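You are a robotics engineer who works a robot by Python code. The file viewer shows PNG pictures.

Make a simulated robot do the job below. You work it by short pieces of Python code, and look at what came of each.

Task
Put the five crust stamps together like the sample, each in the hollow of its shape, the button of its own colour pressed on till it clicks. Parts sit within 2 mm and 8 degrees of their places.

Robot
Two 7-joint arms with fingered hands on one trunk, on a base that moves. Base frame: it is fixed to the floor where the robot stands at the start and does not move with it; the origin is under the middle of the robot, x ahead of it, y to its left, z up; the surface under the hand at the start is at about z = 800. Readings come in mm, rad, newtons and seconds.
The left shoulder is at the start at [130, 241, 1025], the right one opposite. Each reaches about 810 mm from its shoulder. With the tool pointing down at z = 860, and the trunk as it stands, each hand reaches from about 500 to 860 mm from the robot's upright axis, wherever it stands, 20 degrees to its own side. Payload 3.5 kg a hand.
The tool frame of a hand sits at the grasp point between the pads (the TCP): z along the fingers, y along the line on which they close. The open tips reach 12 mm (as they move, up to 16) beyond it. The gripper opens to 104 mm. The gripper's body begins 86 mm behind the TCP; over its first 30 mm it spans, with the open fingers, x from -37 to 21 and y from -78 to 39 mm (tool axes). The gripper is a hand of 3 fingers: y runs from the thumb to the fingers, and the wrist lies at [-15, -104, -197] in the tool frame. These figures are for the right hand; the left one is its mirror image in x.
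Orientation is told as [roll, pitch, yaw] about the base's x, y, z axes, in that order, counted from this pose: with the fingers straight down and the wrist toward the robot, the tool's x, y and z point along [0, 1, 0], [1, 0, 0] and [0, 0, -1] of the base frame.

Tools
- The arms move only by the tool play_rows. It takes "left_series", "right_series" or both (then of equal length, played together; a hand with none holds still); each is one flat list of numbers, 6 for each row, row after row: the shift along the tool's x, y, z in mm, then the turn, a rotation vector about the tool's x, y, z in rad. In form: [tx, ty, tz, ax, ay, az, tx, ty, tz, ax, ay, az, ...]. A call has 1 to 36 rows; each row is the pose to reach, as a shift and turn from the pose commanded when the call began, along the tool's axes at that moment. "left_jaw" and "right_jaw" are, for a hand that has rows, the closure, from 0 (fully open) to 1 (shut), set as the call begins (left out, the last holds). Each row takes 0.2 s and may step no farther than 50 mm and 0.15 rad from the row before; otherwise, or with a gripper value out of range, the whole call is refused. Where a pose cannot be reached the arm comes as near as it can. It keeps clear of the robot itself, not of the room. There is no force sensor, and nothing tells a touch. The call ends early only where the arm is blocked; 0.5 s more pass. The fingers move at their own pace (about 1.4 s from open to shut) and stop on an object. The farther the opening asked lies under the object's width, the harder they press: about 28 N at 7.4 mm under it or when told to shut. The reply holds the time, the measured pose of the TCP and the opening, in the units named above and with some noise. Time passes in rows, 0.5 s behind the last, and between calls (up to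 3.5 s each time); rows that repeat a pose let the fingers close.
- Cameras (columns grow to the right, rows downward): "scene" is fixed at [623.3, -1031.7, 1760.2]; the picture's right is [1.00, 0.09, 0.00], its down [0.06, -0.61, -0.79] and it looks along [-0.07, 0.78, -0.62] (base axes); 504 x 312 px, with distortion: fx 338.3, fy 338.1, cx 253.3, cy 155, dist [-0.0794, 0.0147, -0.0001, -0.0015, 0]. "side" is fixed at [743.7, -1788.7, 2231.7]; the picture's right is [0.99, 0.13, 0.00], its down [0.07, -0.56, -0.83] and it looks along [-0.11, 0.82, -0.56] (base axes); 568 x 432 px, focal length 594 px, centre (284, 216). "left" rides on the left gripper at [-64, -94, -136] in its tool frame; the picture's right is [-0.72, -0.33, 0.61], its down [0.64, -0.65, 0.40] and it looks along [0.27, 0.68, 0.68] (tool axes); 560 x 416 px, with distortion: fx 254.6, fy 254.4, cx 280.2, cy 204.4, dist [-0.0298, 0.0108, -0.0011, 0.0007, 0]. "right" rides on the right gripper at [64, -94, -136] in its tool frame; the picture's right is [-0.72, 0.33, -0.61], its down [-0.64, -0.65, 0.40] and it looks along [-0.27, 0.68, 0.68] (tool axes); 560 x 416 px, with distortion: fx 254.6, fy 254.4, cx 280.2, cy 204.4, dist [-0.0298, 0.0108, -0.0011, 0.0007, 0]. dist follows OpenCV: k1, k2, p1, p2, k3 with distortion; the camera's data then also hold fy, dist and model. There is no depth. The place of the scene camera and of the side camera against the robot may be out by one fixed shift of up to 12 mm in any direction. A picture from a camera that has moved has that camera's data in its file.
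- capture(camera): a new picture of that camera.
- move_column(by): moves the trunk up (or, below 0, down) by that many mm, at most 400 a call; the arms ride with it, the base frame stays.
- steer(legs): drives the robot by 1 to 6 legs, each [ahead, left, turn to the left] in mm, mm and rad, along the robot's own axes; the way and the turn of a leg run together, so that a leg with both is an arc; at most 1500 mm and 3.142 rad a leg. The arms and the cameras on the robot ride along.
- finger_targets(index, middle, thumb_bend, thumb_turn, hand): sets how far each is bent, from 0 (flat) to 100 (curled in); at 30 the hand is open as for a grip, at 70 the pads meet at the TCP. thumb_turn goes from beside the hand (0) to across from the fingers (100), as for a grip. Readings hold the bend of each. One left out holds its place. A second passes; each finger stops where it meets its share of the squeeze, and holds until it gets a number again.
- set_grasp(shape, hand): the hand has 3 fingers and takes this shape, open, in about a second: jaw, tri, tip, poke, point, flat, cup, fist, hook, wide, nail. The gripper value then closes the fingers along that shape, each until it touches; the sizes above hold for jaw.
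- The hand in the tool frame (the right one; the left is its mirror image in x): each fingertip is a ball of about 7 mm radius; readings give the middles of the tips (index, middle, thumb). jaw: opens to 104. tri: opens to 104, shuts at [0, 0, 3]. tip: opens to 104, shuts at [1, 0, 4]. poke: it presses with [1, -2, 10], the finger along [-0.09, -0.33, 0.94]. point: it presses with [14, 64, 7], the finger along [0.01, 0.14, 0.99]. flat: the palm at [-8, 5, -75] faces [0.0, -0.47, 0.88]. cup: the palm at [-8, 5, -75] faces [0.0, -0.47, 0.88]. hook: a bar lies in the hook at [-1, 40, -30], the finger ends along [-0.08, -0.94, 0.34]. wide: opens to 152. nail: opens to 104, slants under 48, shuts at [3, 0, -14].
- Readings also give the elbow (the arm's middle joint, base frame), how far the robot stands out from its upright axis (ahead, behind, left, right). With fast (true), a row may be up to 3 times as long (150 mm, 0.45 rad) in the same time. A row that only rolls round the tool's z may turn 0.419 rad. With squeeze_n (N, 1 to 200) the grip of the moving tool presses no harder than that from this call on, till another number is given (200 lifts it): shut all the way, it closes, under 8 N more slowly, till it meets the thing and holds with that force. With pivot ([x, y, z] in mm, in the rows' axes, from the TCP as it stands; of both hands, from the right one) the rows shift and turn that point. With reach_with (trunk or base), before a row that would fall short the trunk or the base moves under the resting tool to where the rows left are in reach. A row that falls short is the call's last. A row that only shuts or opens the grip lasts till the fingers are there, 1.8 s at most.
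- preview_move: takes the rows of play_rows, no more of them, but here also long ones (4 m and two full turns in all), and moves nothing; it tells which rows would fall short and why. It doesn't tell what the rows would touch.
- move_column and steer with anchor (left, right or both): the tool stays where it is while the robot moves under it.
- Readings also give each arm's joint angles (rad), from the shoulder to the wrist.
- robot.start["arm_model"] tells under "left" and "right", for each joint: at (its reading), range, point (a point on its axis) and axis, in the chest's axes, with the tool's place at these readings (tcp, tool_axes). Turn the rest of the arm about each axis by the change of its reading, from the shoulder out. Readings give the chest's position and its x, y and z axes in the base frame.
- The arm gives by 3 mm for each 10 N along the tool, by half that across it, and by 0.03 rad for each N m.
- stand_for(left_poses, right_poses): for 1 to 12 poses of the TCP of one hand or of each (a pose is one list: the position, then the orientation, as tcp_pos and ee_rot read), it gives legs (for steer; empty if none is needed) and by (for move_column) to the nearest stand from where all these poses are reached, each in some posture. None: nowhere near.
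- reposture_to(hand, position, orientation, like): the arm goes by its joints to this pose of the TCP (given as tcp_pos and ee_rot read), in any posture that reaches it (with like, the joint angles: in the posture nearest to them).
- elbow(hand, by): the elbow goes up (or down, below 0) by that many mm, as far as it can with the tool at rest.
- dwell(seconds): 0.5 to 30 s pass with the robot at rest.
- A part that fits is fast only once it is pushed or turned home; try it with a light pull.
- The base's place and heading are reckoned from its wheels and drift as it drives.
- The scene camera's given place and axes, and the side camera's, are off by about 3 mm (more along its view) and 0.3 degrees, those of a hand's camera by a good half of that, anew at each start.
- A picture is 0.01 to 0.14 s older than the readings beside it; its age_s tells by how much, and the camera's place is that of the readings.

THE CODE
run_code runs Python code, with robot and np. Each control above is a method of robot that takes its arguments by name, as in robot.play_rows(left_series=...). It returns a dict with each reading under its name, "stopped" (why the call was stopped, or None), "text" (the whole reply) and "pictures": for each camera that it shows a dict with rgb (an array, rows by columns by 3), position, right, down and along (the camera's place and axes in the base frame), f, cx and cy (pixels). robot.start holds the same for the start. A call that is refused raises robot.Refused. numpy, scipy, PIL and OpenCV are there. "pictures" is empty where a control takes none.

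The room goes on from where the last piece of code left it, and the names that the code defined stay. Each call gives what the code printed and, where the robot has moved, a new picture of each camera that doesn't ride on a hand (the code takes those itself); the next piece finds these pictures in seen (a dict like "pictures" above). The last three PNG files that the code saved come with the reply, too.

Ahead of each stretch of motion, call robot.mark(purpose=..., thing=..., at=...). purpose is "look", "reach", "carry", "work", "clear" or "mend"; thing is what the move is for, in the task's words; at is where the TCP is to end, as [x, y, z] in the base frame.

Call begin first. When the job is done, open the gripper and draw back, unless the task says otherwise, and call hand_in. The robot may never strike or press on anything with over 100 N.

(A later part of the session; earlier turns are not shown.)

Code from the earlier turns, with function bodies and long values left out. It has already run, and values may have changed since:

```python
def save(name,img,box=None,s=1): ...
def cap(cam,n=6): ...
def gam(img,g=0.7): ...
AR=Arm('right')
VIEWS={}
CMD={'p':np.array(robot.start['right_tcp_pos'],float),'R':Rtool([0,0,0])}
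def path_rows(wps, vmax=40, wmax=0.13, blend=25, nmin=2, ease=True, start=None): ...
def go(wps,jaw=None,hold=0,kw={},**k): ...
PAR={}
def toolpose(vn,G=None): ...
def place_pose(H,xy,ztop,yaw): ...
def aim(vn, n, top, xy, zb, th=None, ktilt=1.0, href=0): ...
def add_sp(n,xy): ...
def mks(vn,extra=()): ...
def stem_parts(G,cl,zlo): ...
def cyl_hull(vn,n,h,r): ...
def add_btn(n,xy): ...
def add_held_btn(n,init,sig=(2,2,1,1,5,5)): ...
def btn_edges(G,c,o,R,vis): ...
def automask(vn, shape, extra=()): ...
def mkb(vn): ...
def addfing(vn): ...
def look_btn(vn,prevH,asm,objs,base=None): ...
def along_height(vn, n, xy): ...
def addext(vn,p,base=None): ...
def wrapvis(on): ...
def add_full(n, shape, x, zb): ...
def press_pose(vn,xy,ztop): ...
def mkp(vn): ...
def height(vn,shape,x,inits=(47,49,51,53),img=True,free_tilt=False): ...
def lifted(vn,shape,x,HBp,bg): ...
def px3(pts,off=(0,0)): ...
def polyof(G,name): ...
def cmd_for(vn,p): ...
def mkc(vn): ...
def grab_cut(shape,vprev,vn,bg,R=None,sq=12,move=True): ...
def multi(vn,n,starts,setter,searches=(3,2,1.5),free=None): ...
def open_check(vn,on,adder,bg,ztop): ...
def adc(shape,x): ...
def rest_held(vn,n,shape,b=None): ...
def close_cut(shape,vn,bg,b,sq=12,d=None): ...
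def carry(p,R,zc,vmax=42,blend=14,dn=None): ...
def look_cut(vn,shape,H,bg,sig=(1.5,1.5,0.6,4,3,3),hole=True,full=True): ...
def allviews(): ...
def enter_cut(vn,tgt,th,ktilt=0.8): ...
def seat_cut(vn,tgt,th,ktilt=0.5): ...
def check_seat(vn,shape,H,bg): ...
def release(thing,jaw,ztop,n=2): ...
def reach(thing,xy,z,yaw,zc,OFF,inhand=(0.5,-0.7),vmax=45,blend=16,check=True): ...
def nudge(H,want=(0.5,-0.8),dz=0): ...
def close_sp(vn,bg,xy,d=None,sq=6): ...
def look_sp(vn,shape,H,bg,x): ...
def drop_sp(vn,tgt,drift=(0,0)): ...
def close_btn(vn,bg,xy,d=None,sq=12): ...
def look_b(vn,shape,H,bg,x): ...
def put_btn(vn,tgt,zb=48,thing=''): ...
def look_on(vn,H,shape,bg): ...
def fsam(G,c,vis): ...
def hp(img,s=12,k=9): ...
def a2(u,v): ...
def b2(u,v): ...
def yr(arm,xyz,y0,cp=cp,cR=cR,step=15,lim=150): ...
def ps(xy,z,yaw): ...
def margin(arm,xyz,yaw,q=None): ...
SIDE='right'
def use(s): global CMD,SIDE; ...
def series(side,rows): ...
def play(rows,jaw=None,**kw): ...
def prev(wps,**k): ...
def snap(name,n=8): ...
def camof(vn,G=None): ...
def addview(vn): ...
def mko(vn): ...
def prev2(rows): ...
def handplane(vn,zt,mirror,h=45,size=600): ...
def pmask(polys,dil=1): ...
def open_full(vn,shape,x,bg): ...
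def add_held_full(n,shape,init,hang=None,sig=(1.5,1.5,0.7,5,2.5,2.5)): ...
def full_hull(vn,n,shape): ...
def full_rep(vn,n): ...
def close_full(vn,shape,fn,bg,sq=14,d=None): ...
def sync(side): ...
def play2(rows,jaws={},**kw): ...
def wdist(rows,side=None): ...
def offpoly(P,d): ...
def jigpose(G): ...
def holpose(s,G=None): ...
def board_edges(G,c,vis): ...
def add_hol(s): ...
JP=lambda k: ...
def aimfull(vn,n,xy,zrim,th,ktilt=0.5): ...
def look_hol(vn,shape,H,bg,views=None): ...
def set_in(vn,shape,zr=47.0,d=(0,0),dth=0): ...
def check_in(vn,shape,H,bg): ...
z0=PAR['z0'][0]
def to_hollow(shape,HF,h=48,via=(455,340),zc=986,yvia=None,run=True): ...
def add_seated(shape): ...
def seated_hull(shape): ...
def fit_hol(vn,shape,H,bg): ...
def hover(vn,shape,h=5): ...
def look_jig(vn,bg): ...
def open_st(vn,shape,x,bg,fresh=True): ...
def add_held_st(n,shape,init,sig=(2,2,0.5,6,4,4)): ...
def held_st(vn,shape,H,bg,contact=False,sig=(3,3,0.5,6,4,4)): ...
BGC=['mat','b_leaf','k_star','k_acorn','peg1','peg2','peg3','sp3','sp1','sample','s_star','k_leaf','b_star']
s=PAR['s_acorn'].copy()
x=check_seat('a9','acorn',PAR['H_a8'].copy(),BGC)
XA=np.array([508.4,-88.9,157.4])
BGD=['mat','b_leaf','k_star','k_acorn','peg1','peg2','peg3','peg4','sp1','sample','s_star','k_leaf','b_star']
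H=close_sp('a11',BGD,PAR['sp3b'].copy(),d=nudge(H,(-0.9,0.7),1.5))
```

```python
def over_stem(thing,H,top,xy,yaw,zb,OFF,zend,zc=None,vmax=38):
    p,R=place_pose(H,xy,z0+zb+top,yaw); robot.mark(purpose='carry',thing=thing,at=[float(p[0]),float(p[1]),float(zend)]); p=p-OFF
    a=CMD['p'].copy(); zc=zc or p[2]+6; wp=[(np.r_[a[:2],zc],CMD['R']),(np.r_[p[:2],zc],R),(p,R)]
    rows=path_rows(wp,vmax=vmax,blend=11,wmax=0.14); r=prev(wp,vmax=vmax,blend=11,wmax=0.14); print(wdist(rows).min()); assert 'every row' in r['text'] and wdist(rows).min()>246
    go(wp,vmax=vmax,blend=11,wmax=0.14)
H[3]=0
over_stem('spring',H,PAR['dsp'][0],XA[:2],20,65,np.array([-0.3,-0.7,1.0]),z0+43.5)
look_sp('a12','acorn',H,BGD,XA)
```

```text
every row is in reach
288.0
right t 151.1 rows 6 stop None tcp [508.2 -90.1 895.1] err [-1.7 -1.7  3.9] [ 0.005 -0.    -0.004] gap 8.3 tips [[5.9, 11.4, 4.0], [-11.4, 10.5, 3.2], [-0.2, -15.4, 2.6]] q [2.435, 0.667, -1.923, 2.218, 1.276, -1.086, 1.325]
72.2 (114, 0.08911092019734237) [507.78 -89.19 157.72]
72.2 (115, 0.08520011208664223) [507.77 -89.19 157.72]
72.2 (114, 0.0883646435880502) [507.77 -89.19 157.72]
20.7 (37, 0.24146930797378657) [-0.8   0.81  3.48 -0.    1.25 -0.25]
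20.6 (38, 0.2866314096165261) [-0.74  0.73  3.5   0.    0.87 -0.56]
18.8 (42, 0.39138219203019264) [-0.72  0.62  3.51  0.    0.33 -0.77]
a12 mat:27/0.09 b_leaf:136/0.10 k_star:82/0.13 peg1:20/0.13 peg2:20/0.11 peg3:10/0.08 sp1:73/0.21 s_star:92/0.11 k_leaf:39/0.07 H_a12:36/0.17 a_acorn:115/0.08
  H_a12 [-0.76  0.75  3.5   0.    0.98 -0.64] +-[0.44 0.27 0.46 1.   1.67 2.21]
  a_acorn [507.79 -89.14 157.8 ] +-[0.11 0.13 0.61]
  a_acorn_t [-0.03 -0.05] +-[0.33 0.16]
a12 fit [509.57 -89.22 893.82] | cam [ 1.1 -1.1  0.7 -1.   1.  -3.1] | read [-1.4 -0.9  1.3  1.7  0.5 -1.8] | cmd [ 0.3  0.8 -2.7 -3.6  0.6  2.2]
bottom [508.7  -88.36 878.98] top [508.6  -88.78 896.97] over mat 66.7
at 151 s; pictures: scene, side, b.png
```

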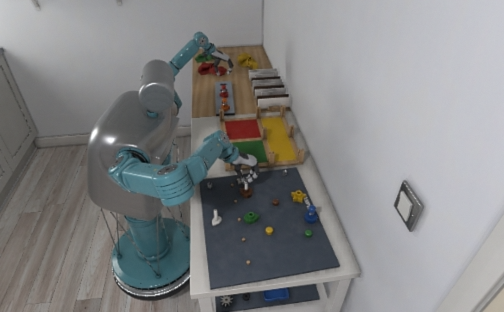

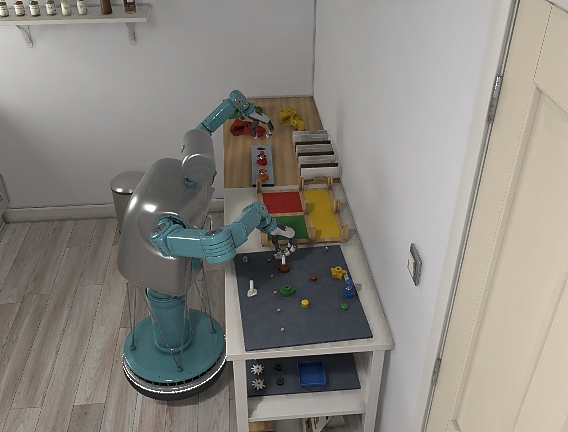

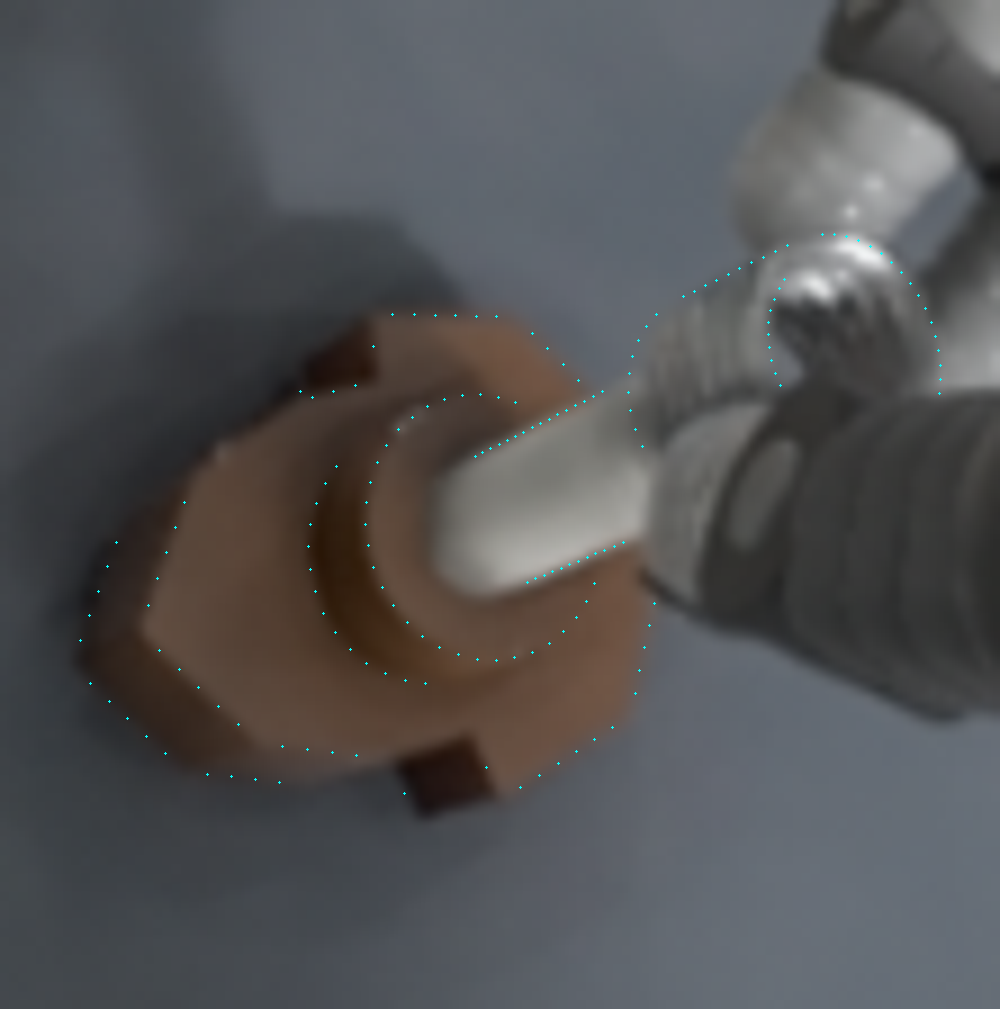

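```python
def drop_sp(vn,tgt,zb=29.3):
    n='H_'+vn; dz=toolpose(vn)[0][2]-VIEWS[vn]['cmd']['p'][2]
    p1,R1=aim(vn,n,PAR['dsp'][0],tgt,z0+61,None,0.0,5); p2,_=aim(vn,n,PAR['dsp'][0],tgt,z0+zb+max(0,dz-1)*0.7,None,0.0,5)
    play([(p1,R1)]+[(p1+(p2-p1)*u,R1) for u in (0.1,0.3,0.6,0.87,1)])
    v=cap(SIDE,5); save('a.png',gam(v['rgb'],0.7),(180,200,330,340) if SIDE=='right' else (230,200,380,340),6)
XA=PAR['a_acorn'].copy()
drop_sp('a12',XA[:2])
```

```text
right t 152.6 rows 6 stop None tcp [508.4 -91.1 855.7] err [-0.6 -2.   0.8] [ 0.005 -0.    -0.002] gap 8.4 tips [[5.9, 11.4, 4.0], [-12.4, 9.8, 2.9], [-0.2, -15.4, 2.6]] q [2.346, 0.663, -1.963, 2.248, 1.129, -1.072, 1.401]
at 153 s; pictures: scene, side, a.png
```

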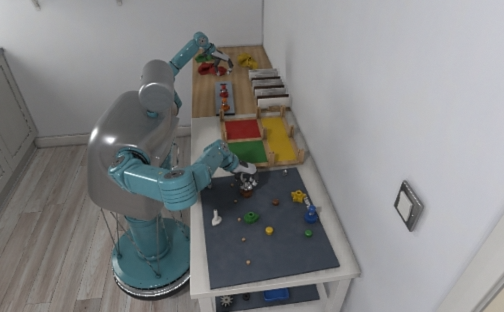

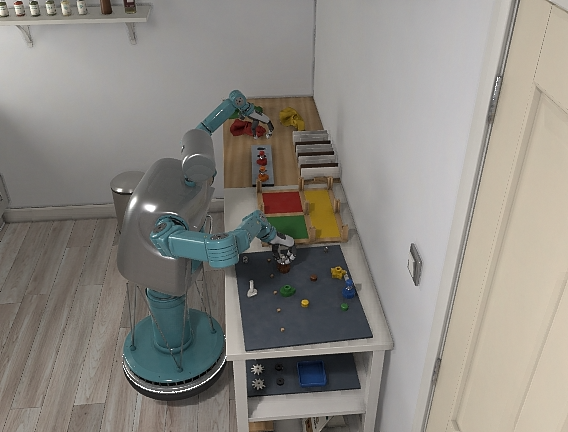

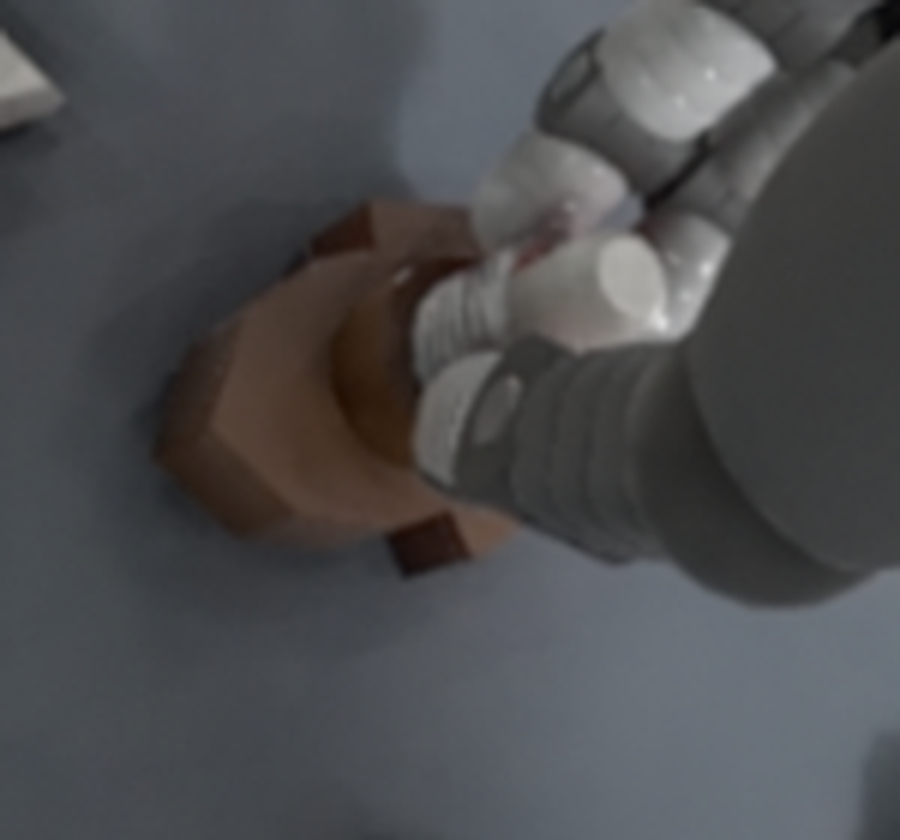

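```python
release('spring',0.58,893)
reach('brown button',PAR['k_acorn'].copy(),z0+13.3,20,895,np.array([-0.7,-0.5,0.4]),inhand=(-1.0,-0.4),vmax=40,blend=12)
BGE=['mat','b_leaf','k_star','peg1','peg2','peg3','peg4','sp1','sample','s_star','k_leaf','b_star']
H=open_check('a13','k_acornb',lambda on:add_btn(on,PAR['k_acorn'].copy()),BGE,PAR['dbt'][0])
save('a.png',gam(VIEWS['a13']['rgb'],0.8),None,2.2)
```

```text
right t 154.2 rows 2 stop None tcp [508.3 -91.  855.7] err [-0.7 -1.9  0.8] [ 0.005 -0.    -0.004] gap 43.6 tips [[6.0, 28.8, 3.3], [-10.9, 27.8, 4.0], [0.2, -30.6, 2.9]] q [2.346, 0.663, -1.963, 2.248, 1.131, -1.072, 1.403]
every row is in reach
right t 156.3 rows 8 stop None tcp [ 626.1 -131.1  826.4] err [-1.1 -1.9  1.2] [ 0.005 -0.    -0.002] gap 43.7 tips [[6.0, 28.8, 3.3], [-10.9, 27.8, 4.0], [0.2, -30.6, 2.9]] q [2.224, 0.646, -2.016, 1.798, 1.236, -0.846, 0.993]
a13 mat:24/0.14 sp1:76/0.18 k_leaf:47/0.15 b_star:80/0.15 k_acornb:49/0.20
a13 fit [ 625.9  -129.75  827.65] | cam [ 0.6 -1.1 -0.7 -0.4  1.7  0.9] | read [ 0.2 -1.4 -1.2  1.8  1.1 -0.8] | cmd [ 1.3  0.6 -2.5 -3.6  1.2  1.3]
k_acornb [ 625.48 -130.65] in hand [-0.7  -0.71  0.59]
at 156 s; pictures: scene, side, b.png, a.png
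```

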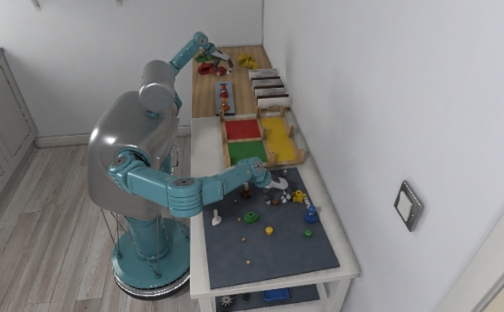

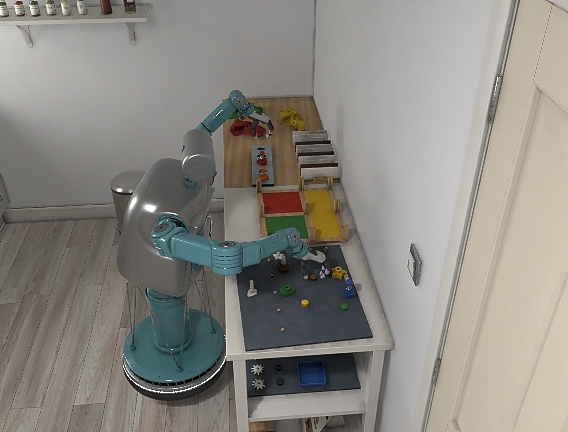

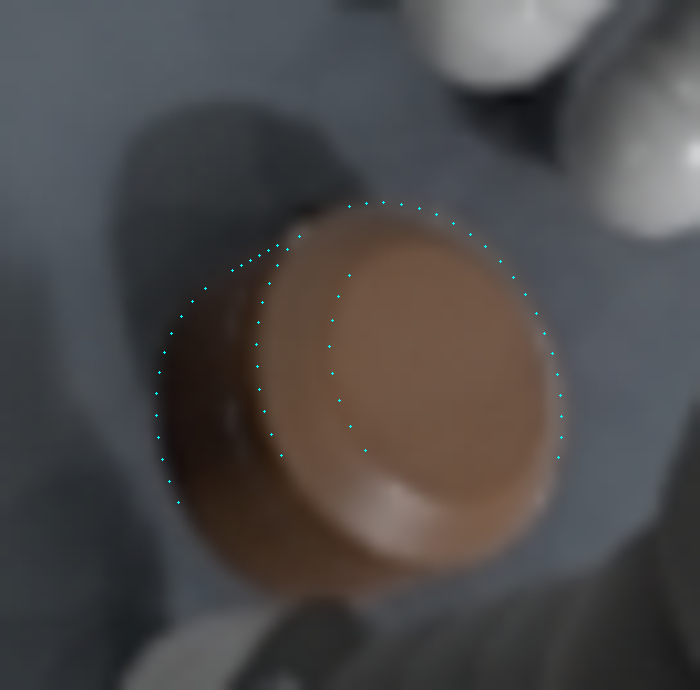

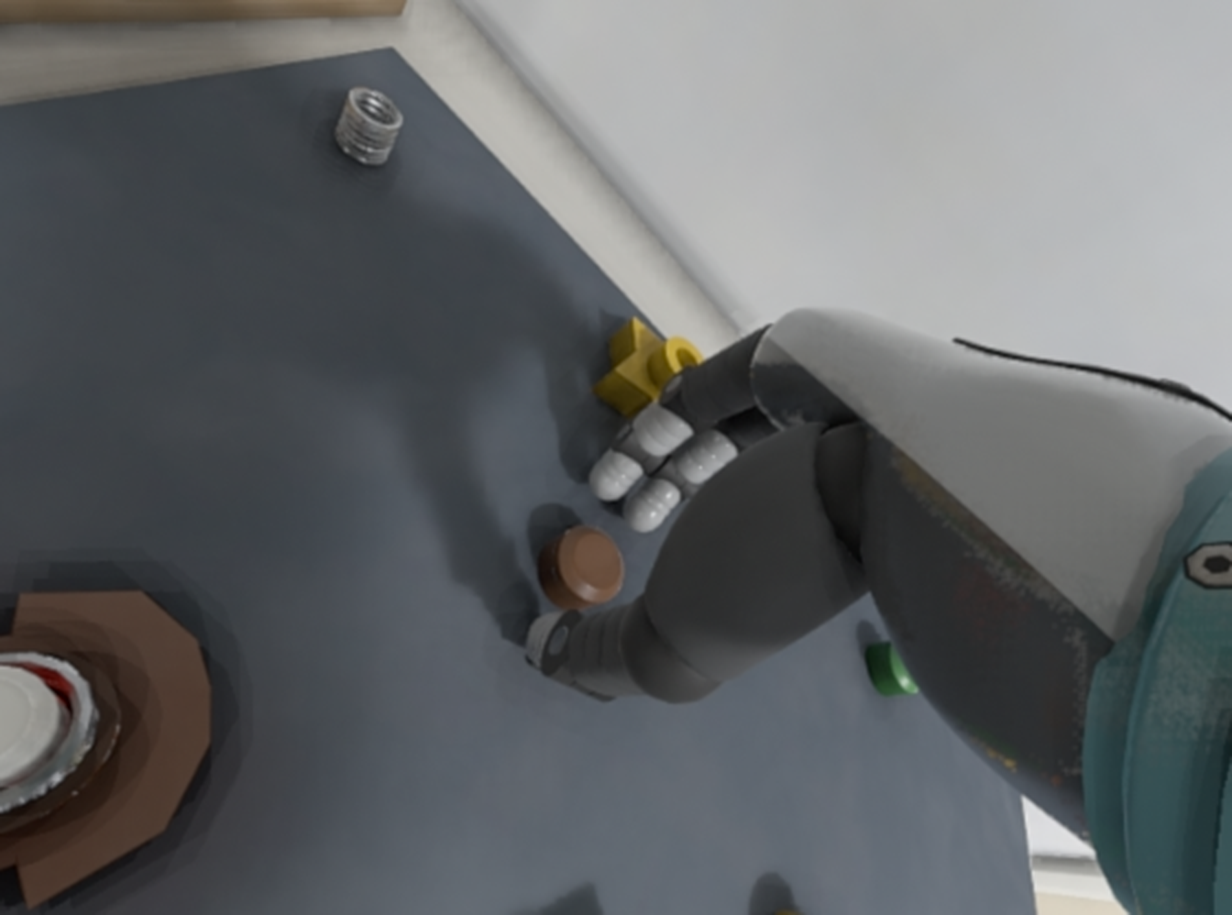

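```python
H=close_btn('a14',BGE,PAR['k_acornb'].copy(),d=nudge(H,(-1.0,-0.3),-1.5))
```

```text
right t 156.7 rows 1 stop None tcp [ 628.5 -127.8  825.9] err [0.9 1.6 2.2] [ 0.005 -0.    -0.002] gap 43.7 tips [[6.0, 28.8, 3.3], [-10.9, 27.8, 4.0], [0.2, -30.6, 2.9]] q [2.217, 0.644, -2.016, 1.792, 1.23, -0.843, 0.993]
right t 158.4 rows 1 stop None tcp [ 628.4 -127.9  826.2] err [0.8 1.5 2.5] [ 0.005 -0.    -0.004] gap 19.9 tips [[5.9, 16.1, 3.5], [-11.3, 17.3, 4.5], [-0.2, -18.6, 2.8]] q [2.217, 0.644, -2.016, 1.792, 1.232, -0.845, 0.993]
19.8 (49, 0.3573879686770455) [ 627.46 -130.07]
15.8 (51, 0.5466855810423212) [ 627.22 -129.56]
14.2 (36, 0.3786289969964961) [ 626.46 -129.39]
in hand [  0.05  -0.87   2.87 -19.84   0.     0.  ]
a14 fit [ 627.12 -129.27  825.36] | cam [-0.8  0.  -0.3 -1.1  1.   1.7] | read [ 1.3  1.4  0.8  2.5  0.2 -1.3] | cmd [ 0.5 -0.2 -1.7 -2.9  0.4  2.8]
at 158 s; pictures: scene, side, c.png
```

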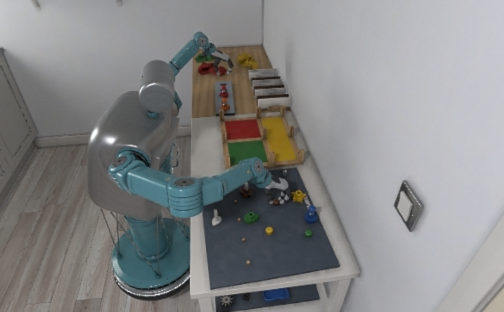

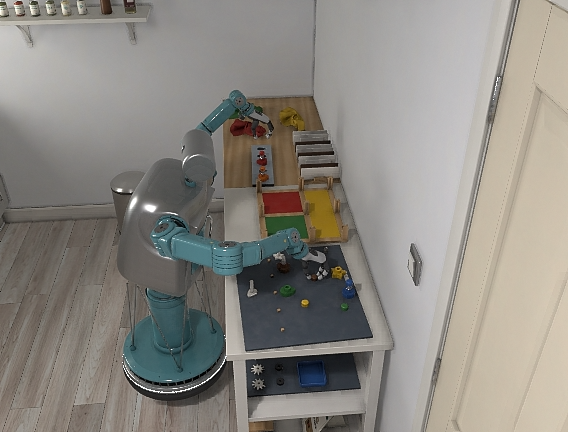

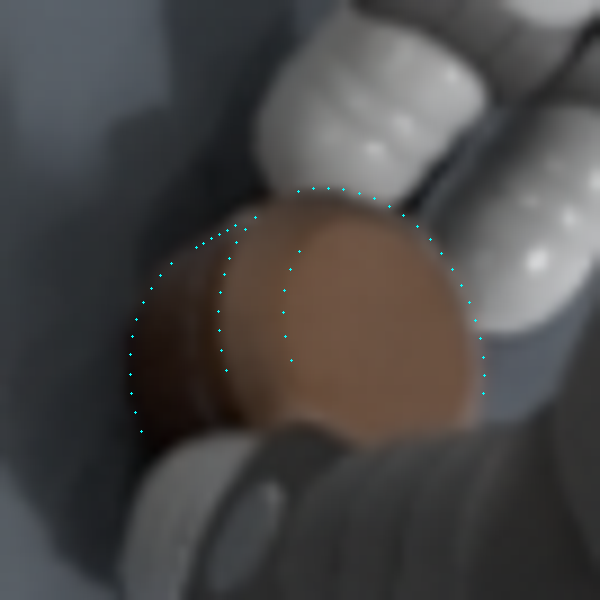

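```python
H[3]=0
over_stem('brown button',H,PAR['dbt'][0],XA[:2],20,65,np.array([-0.5,-0.8,1.8]),z0+62)
look_b('a15','acorn',H,BGE,XA)
```

```text
every row is in reach
310.0
right t 160.3 rows 7 stop None tcp [505.4 -87.4 888.4] err [-2.5  0.1 -0.2] [ 0.004 -0.001 -0.004] gap 19.4 tips [[6.0, 16.2, 2.4], [-10.6, 15.6, 4.5], [0.3, -17.4, 3.2]] q [2.443, 0.658, -1.939, 2.239, 1.258, -1.08, 1.361]
34.8 (66, 0.0962729484308738) [507.87 -89.01 157.93]
34.8 (65, 0.11434773429762786) [507.85 -89.06 157.82]
34.8 (65, 0.09476218420741739) [507.86 -89.02 157.92]
24.5 (50, 0.3224403858334345) [ 1.01 -1.33  3.03 -0.    2.2   0.09]
23.9 (49, 0.32815490011051685) [ 0.81 -0.72  2.88  0.   -0.41 -1.37]
23.6 (48, 0.3456560919483975) [ 0.66 -0.6   2.84 -0.   -0.68 -1.62]
a15 mat:26/0.17 b_leaf:135/0.09 k_star:81/0.11 peg1:20/0.11 peg2:20/0.16 peg3:12/0.12 sp1:75/0.17 s_star:95/0.11 k_leaf:21/0.11 H_a15:52/0.39 a2_acorn:65/0.10
  H_a15 [ 0.96 -1.02  2.93  0.    0.91 -0.48] +-[0.45 0.3  0.46 1.   1.32 1.73]
  a2_acorn [507.86 -89.02 157.91] +-[0.13 0.16 0.64]
a15 fit [504.72 -87.12 888.91] | cam [-0.2  1.2  0.4  1.7  2.7  0.1] | read [ 0.7 -0.3 -0.5  0.7  1.7 -1.7] | cmd [ 3.2 -0.4 -0.3 -2.8  2.6  2.4]
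bottom [506.04 -87.43 875.9 ] top [505.96 -87.76 891.9 ] over mat 63.6
at 160 s; pictures: scene, side, b.png
```

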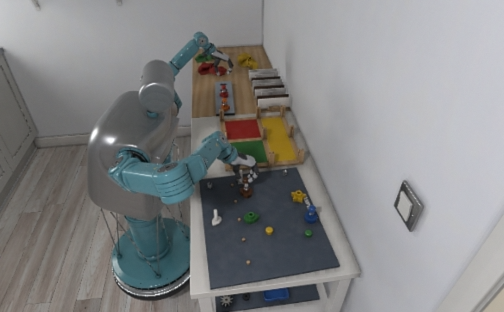

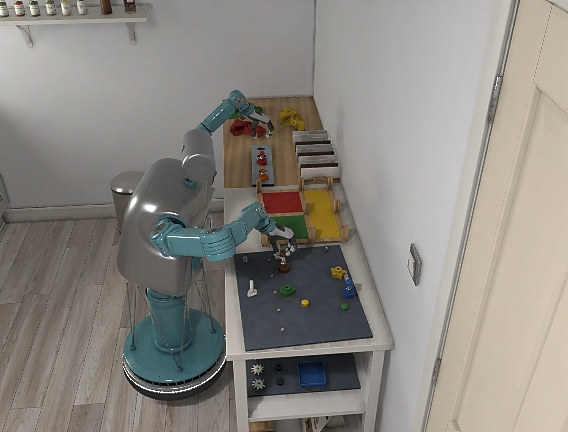

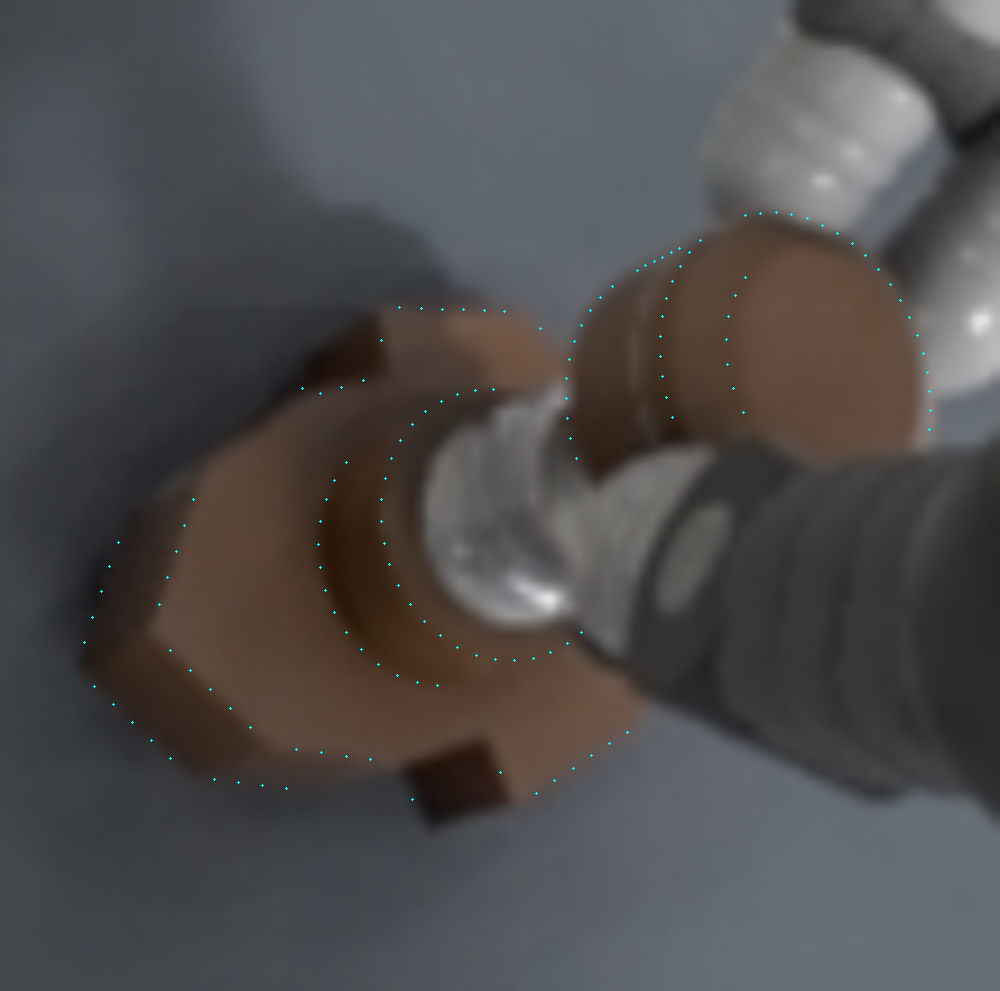

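```python
XA=PAR['a2_acorn'].copy()
p1,R1=aim('a15','H_a15',PAR['dbt'][0],XA[:2],z0+61.8,None,0.0,9)
robot.mark(purpose='work',thing='brown button',at=[float(p1[0]),float(p1[1]),874.])
play([(p1,R1)])
look_b('a16','acorn',PAR['H_a15'].copy(),BGE,XA)
```

```text
right t 160.9 rows 1 stop None tcp [507.9 -89.5 886.4] err [-1.9 -0.6 -0.3] [ 0.005 -0.    -0.002] gap 19.6 tips [[6.0, 16.2, 2.4], [-10.7, 14.8, 2.5], [0.3, -17.4, 3.2]] q [2.438, 0.66, -1.943, 2.229, 1.257, -1.075, 1.347]
32.0 (70, 0.15958855626161345) [507.86 -89.06 157.76]
32.0 (70, 0.16234359751211336) [507.86 -89.05 157.75]
32.0 (70, 0.1546248870194386) [507.85 -89.05 157.77]
27.9 (52, 0.25663781850811607) [ 1.23 -1.55  3.    0.    2.47  0.62]
26.4 (53, 0.39542411924108545) [ 1.31 -1.33  2.95  0.    1.45  0.41]
25.7 (53, 0.4487855238573439) [ 1.28 -1.28  2.88  0.    1.23  0.25]
a16 mat:26/0.12 b_leaf:136/0.10 k_star:82/0.10 peg1:20/0.09 peg2:20/0.06 peg3:10/0.15 sp1:73/0.22 s_star:95/0.11 k_leaf:21/0.10 H_a16:53/0.36 a2_acorn:70/0.16
  H_a16 [ 1.31 -1.46  2.97 -0.    2.15  0.8 ] +-[0.39 0.26 0.45 1.   1.15 1.41]
  a2_acorn [507.85 -89.06 157.76] +-[0.13 0.17 0.65]
a16 fit [507.87 -88.39 887.58] | cam [ 0.1  1.3  0.1  2.5  1.8 -1.5] | read [ 0.  -1.1 -1.2  2.4  1.2 -0.8] | cmd [ 1.9 -0.6 -0.8 -3.   1.4  1.2]
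bottom [509.21 -88.79 874.61] top [509.6  -89.33 890.6 ] over mat 62.3
at 161 s; pictures: scene, side, b.png
```

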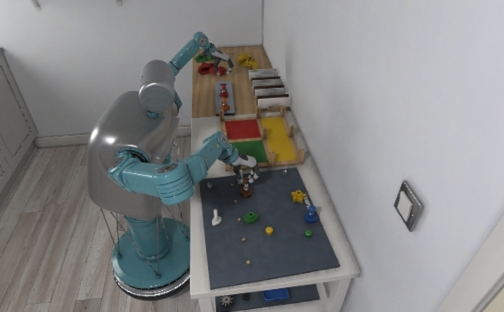

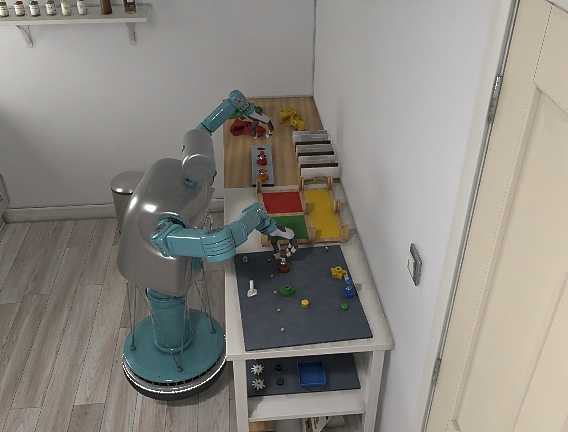

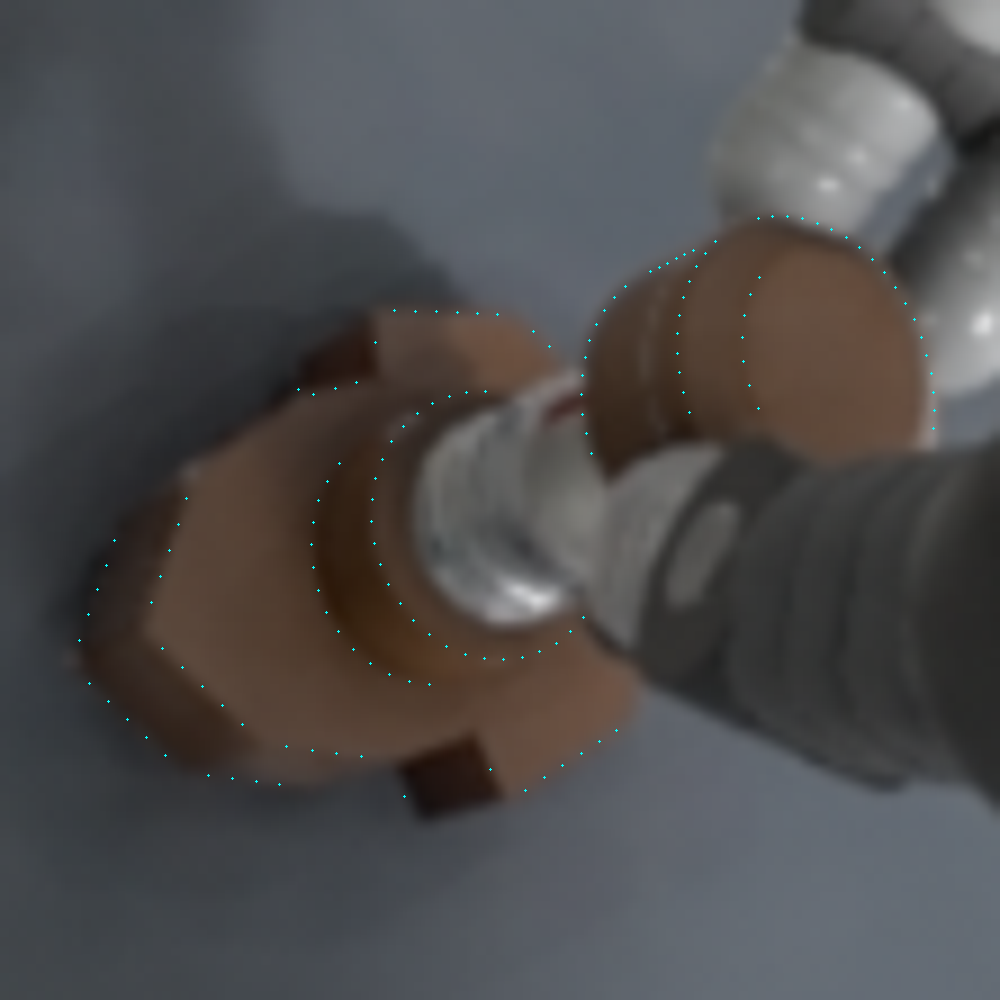

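```python
put_btn('a16',XA[:2]+[0.3,0],zb=48.5,thing='brown button')
n,a2=look_on('a17',PAR['H_a16'].copy(),'acorn',BGE)
```

```text
right t 162.4 rows 5 stop None tcp [506.5 -89.2 874. ] err [-2.  -0.3  1.1] [ 0.005 -0.    -0.004] gap 19.7 tips [[6.0, 16.2, 2.4], [-11.3, 14.8, 4.0], [0.3, -17.4, 3.2]] q [2.409, 0.661, -1.955, 2.241, 1.208, -1.07, 1.375]
a17 mat:24/0.12 b_leaf:141/0.11 k_star:82/0.11 peg1:20/0.10 peg2:20/0.14 peg3:9/0.11 sp1:72/0.12 s_star:96/0.13 a2_acorn_a17:63/0.11 H_a17:54/0.24
  H_a17 [ 1.72 -1.67  2.9   0.    1.55  1.18] +-[0.54 0.34 0.72 1.   1.17 1.47]
  a2_acorn_a17 [508.13 -89.02 157.97] +-[0.15 0.18 0.7 ]
a17 fit [507.39 -88.93 875.15] | cam [ 0.1  1.2  0.5  0.1  2.8 -1.7] | read [-0.9 -0.3 -1.2  1.5  1.9 -2.9] | cmd [ 1.2  0.1 -2.2 -3.8  2.1  1.2]
button bottom [509.14736297 -89.57235326 862.11188736] height over mat 49.82 top [509.57192244 -89.92892887 878.10227832]
rim height on the stem axis 51.52 across [-0.11 -0.44]
at 162 s; pictures: scene, side, a.png
```

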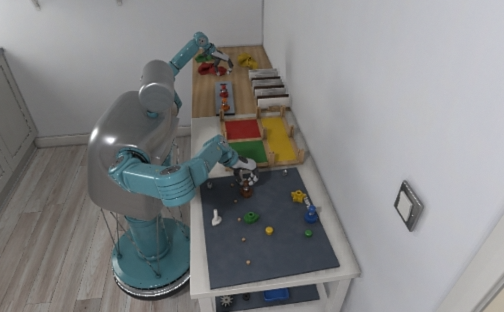

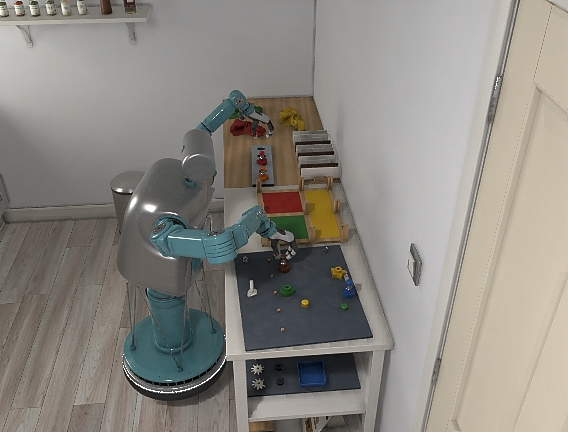

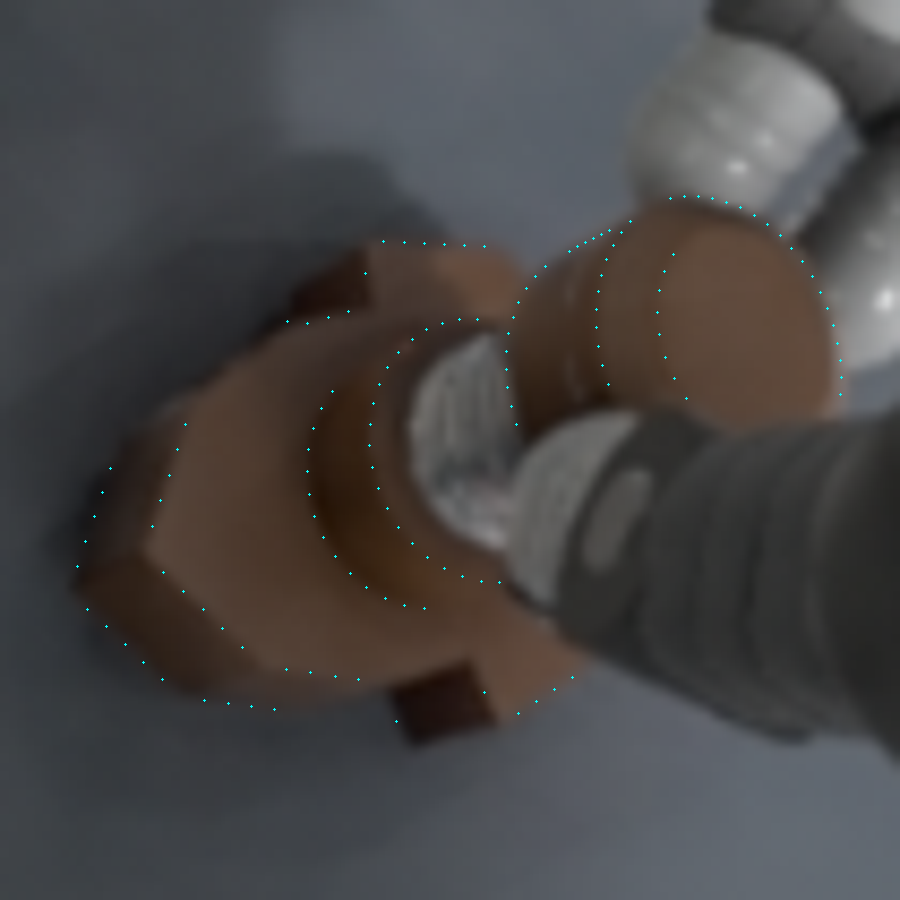

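```python
a=CMD['p'].copy(); R=CMD['R']
play([(a-[0,0,1.5],R),(a-[0,0,3.5],R),(a-[0,0,5.0],R)],jaw=1.0,squeeze_n=20)
n,a2=look_on('a18',PAR['H_a17'].copy(),'acorn',BGE)
```

```text
right t 163.2 rows 3 stop None tcp [507.1 -87.6 873. ] err [-1.4  1.3  5.1] [ 0.005 -0.009 -0.004] gap 18.9 tips [[6.3, 15.1, 2.4], [-11.9, 15.0, 3.5], [-0.1, -16.0, 2.3]] q [2.402, 0.66, -1.957, 2.243, 1.192, -1.07, 1.382]
a18 mat:24/0.10 b_leaf:140/0.10 k_star:82/0.13 peg1:20/0.11 peg2:20/0.09 peg3:8/0.13 sp1:76/0.21 s_star:96/0.14 a2_acorn_a18:64/0.14 H_a18:49/0.24
  H_a18 [ 2.09 -1.4   3.01 -0.   -1.87 -0.09] +-[0.56 0.36 0.73 1.   1.35 1.66]
  a2_acorn_a18 [508.25 -88.94 158.14] +-[0.14 0.17 0.72]
a18 fit [507.65 -88.31 873.97] | cam [-0.7  1.5  0.4  0.3  2.2  0.5] | read [-0.5  0.7 -1.  -0.5 -1.3 -3. ] | cmd [ 0.9 -0.6 -6.  -5.8  7.5  1.1]
button bottom [510.3811742  -89.32368192 861.05190475] height over mat 48.76 top [510.06115407 -88.93349619 877.04394472]
rim height on the stem axis 51.01 across [0.07 0.31]
at 163 s; pictures: scene, side, a.png
```

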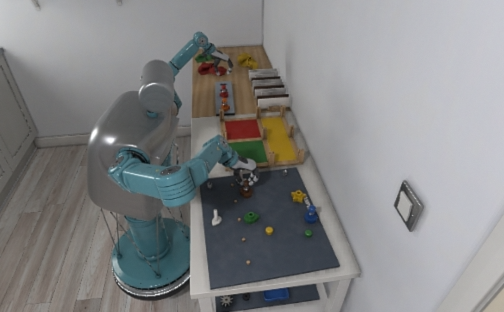

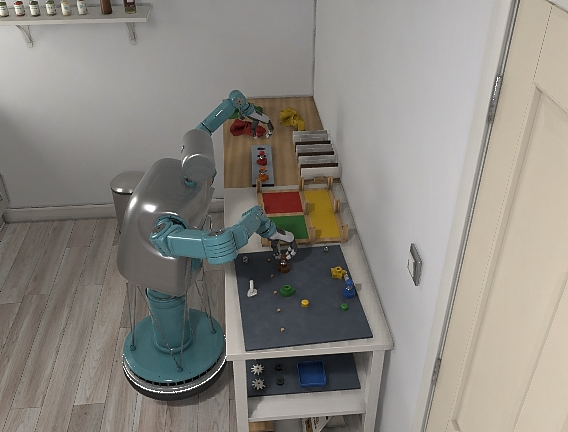

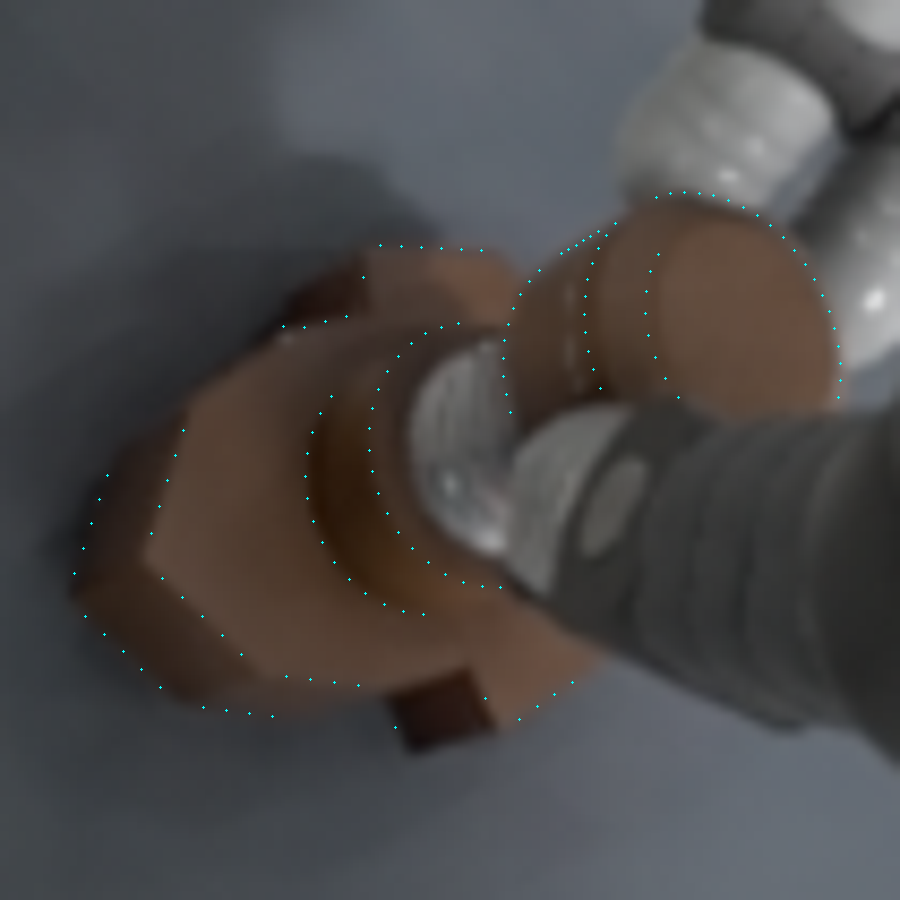

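```python
XA=PAR[a2].copy(); XACORN=XA.copy()
for yw in (0,17,30,45): print(yw,margin(AR,[480,-19.5,840],yw),margin(AR,[480,-19.5,905],yw))
for yw in (0,15): print(yw,margin(AR,[712,-93,840],yw),margin(AR,[657,39,826],yw))
play([(CMD['p']+[0,0,3],CMD['R']),(CMD['p']+[0,0,6],CMD['R'])])
release('brown button',0.57,900)
reach('star cutter',PAR['b_star'][:2].copy(),z0+28,10,903,np.array([-0.7,-0.3,1.0]),inhand=(-1.2,-0.4),vmax=42,blend=12)
BGF=['mat','b_leaf','k_star','peg1','peg2','peg3','peg4','sp1','sample','s_star','k_leaf']
H=open_check('s1','b_star2',adc('star',PAR['b_star'].copy()),BGF,28.66)
save('a.png',gam(VIEWS['s1']['rgb'],0.8),None,2.2)
```

```text
0 (0.3, array([ 1.96,  0.33, -1.6 ,  2.18,  1.01, -1.7 ,  1.82])) (0.3, array([ 2.15,  0.34, -1.53,  2.14,  1.22, -1.69,  1.78]))
17 (0.2, array([ 1.71,  0.42, -1.36,  2.23,  0.88, -1.69,  1.38])) (0.3, array([ 1.91,  0.41, -1.3 ,  2.19,  1.1 , -1.7 ,  1.39]))
30 (0.2, array([ 1.65,  0.49, -1.29,  2.23,  0.92, -1.55,  1.11])) (0.3, array([ 1.81,  0.46, -1.21,  2.19,  1.11, -1.61,  1.11]))
45 (0.3, array([ 1.61,  0.54, -1.24,  2.19,  1.03, -1.4 ,  0.78])) (0.3, array([ 1.75,  0.51, -1.15,  2.15,  1.2 , -1.48,  0.78]))
0 (0.3, array([ 1.75,  0.34, -1.3 ,  1.31,  0.86, -1.37,  0.95])) (0.3, array([ 1.78,  0.05, -1.42,  1.3 ,  0.82, -1.45,  1.23]))
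15 (0.3, array([ 1.72,  0.38, -1.24,  1.31,  0.97, -1.25,  0.63])) (0.3, array([ 1.75,  0.12, -1.38,  1.34,  0.88, -1.32,  0.96]))
right t 163.9 rows 2 stop None tcp [506.5 -89.1 874.6] err [-2.  -0.2  0.7] [ 0.004 -0.002 -0.002] gap 18.4 tips [[6.3, 15.1, 2.4], [-11.9, 15.0, 3.5], [-0.1, -16.0, 2.3]] q [2.407, 0.665, -1.951, 2.244, 1.206, -1.073, 1.375]
right t 165.5 rows 2 stop None tcp [507.2 -90.7 874.3] err [-1.3 -1.8  0.4] [ 0.004 -0.002 -0.004] gap 43.1 tips [[6.0, 29.7, 4.1], [-10.6, 29.0, 3.6], [0.7, -29.8, 3.0]] q [2.405, 0.665, -1.953, 2.246, 1.204, -1.073, 1.375]
every row is in reach
right t 167.8 rows 9 stop None tcp [712.1 -94.5 839.9] err [-1.6 -2.2  0.6] [-0.004  0.     0.005] gap 43.1 tips [[6.0, 29.7, 4.1], [-10.6, 29.0, 3.6], [0.7, -29.8, 3.0]] q [2.138, 0.347, -1.967, 1.304, 1.374, -0.895, 0.925]
s1 mat:38/0.37 sp1:73/0.31 sample:105/0.28 k_leaf:81/0.15 b_star2:124/0.21
s1 fit [712.33 -93.18 839.92] | cam [ 1.   0.   0.2 -0.4  1.3  0.4] | read [-0.2 -1.3 -0.   0.1 -1.6 -0.5] | cmd [ 1.4  0.9 -0.6  4.3 -1.9 -6. ]
b_star2 [712.   -93.29  10.62] in hand [-0.35 -0.06  1.03]
at 168 s; pictures: scene, side, b.png, a.png
```

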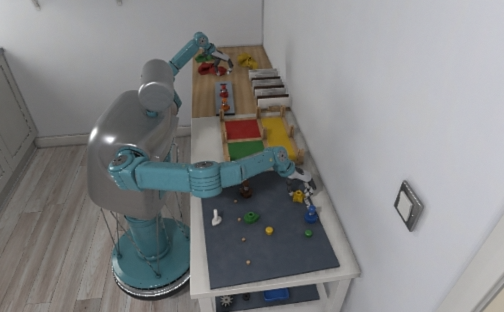

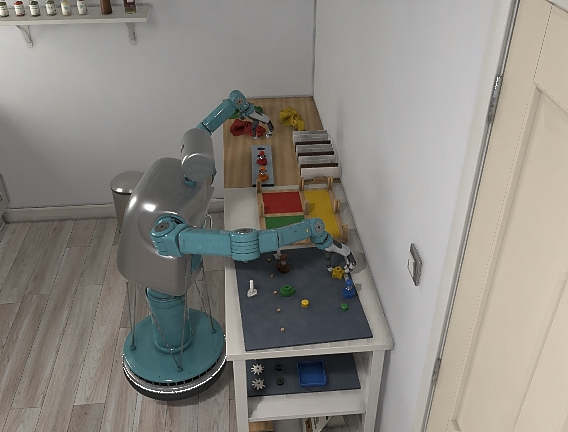

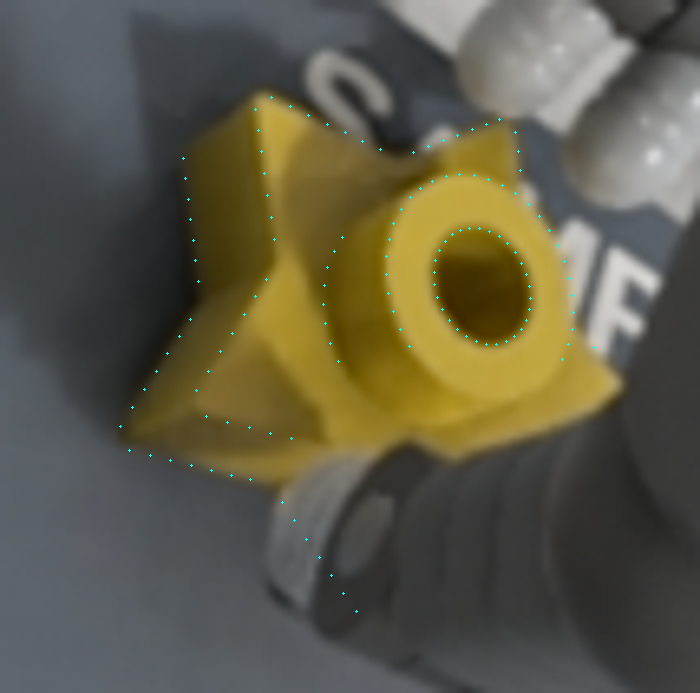

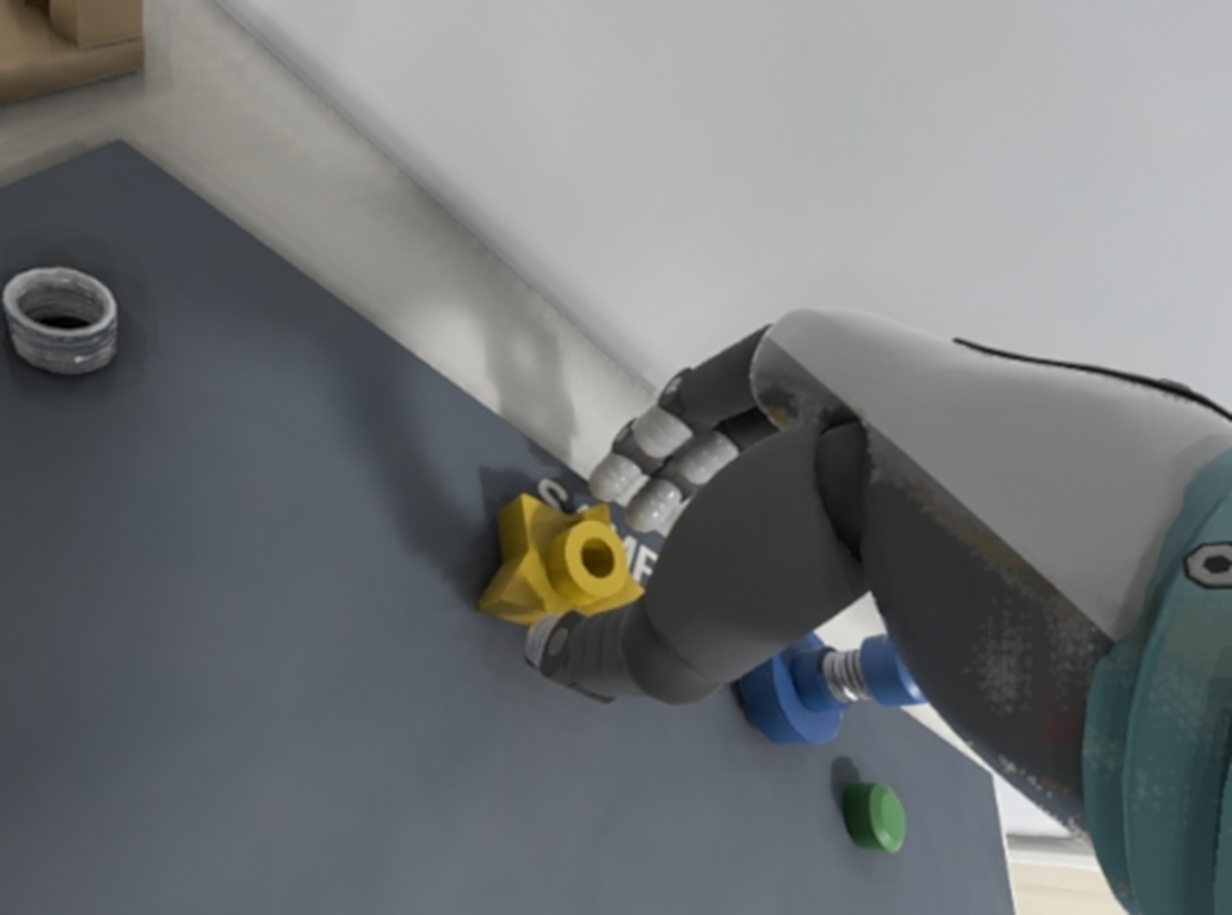

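```python
H=close_cut('star','s2',BGF,PAR['b_star2'].copy(),sq=12); print(H)
```

```text
right t 169.5 rows 1 stop None tcp [712.  -94.5 840.2] err [-1.7 -2.2  0.9] [-0.004 -0.001  0.005] gap 15.6 tips [[6.6, 13.9, 4.6], [-10.9, 12.4, 4.2], [-0.4, -18.1, 2.6]] q [2.138, 0.347, -1.967, 1.302, 1.374, -0.895, 0.927]
56.0 (89, 0.18788119860081925) [712.14 -93.72   8.75]
56.0 (89, 0.19724539835975147) [712.14 -93.71   8.76]
55.9 (88, 0.17777263681452043) [712.13 -93.71   8.75]
moved [ 0.13 -0.43 -1.88] in hand [-0.21 -0.44  0.51 -1.57  0.21 -0.09]
s2 fit [712.26 -93.25 840.44] | cam [ 1.1  0.1 -0.1 -0.5  1.5  0.5] | read [-0.3 -1.2 -0.2 -0.  -1.7 -0. ] | cmd [ 1.5  1.  -1.1  3.9 -0.9 -5.5]
[-0.2106078  -0.43738461  0.51107512 -1.56834845  0.21025106 -0.09294994]
at 169 s; pictures: scene, side, b.png
```

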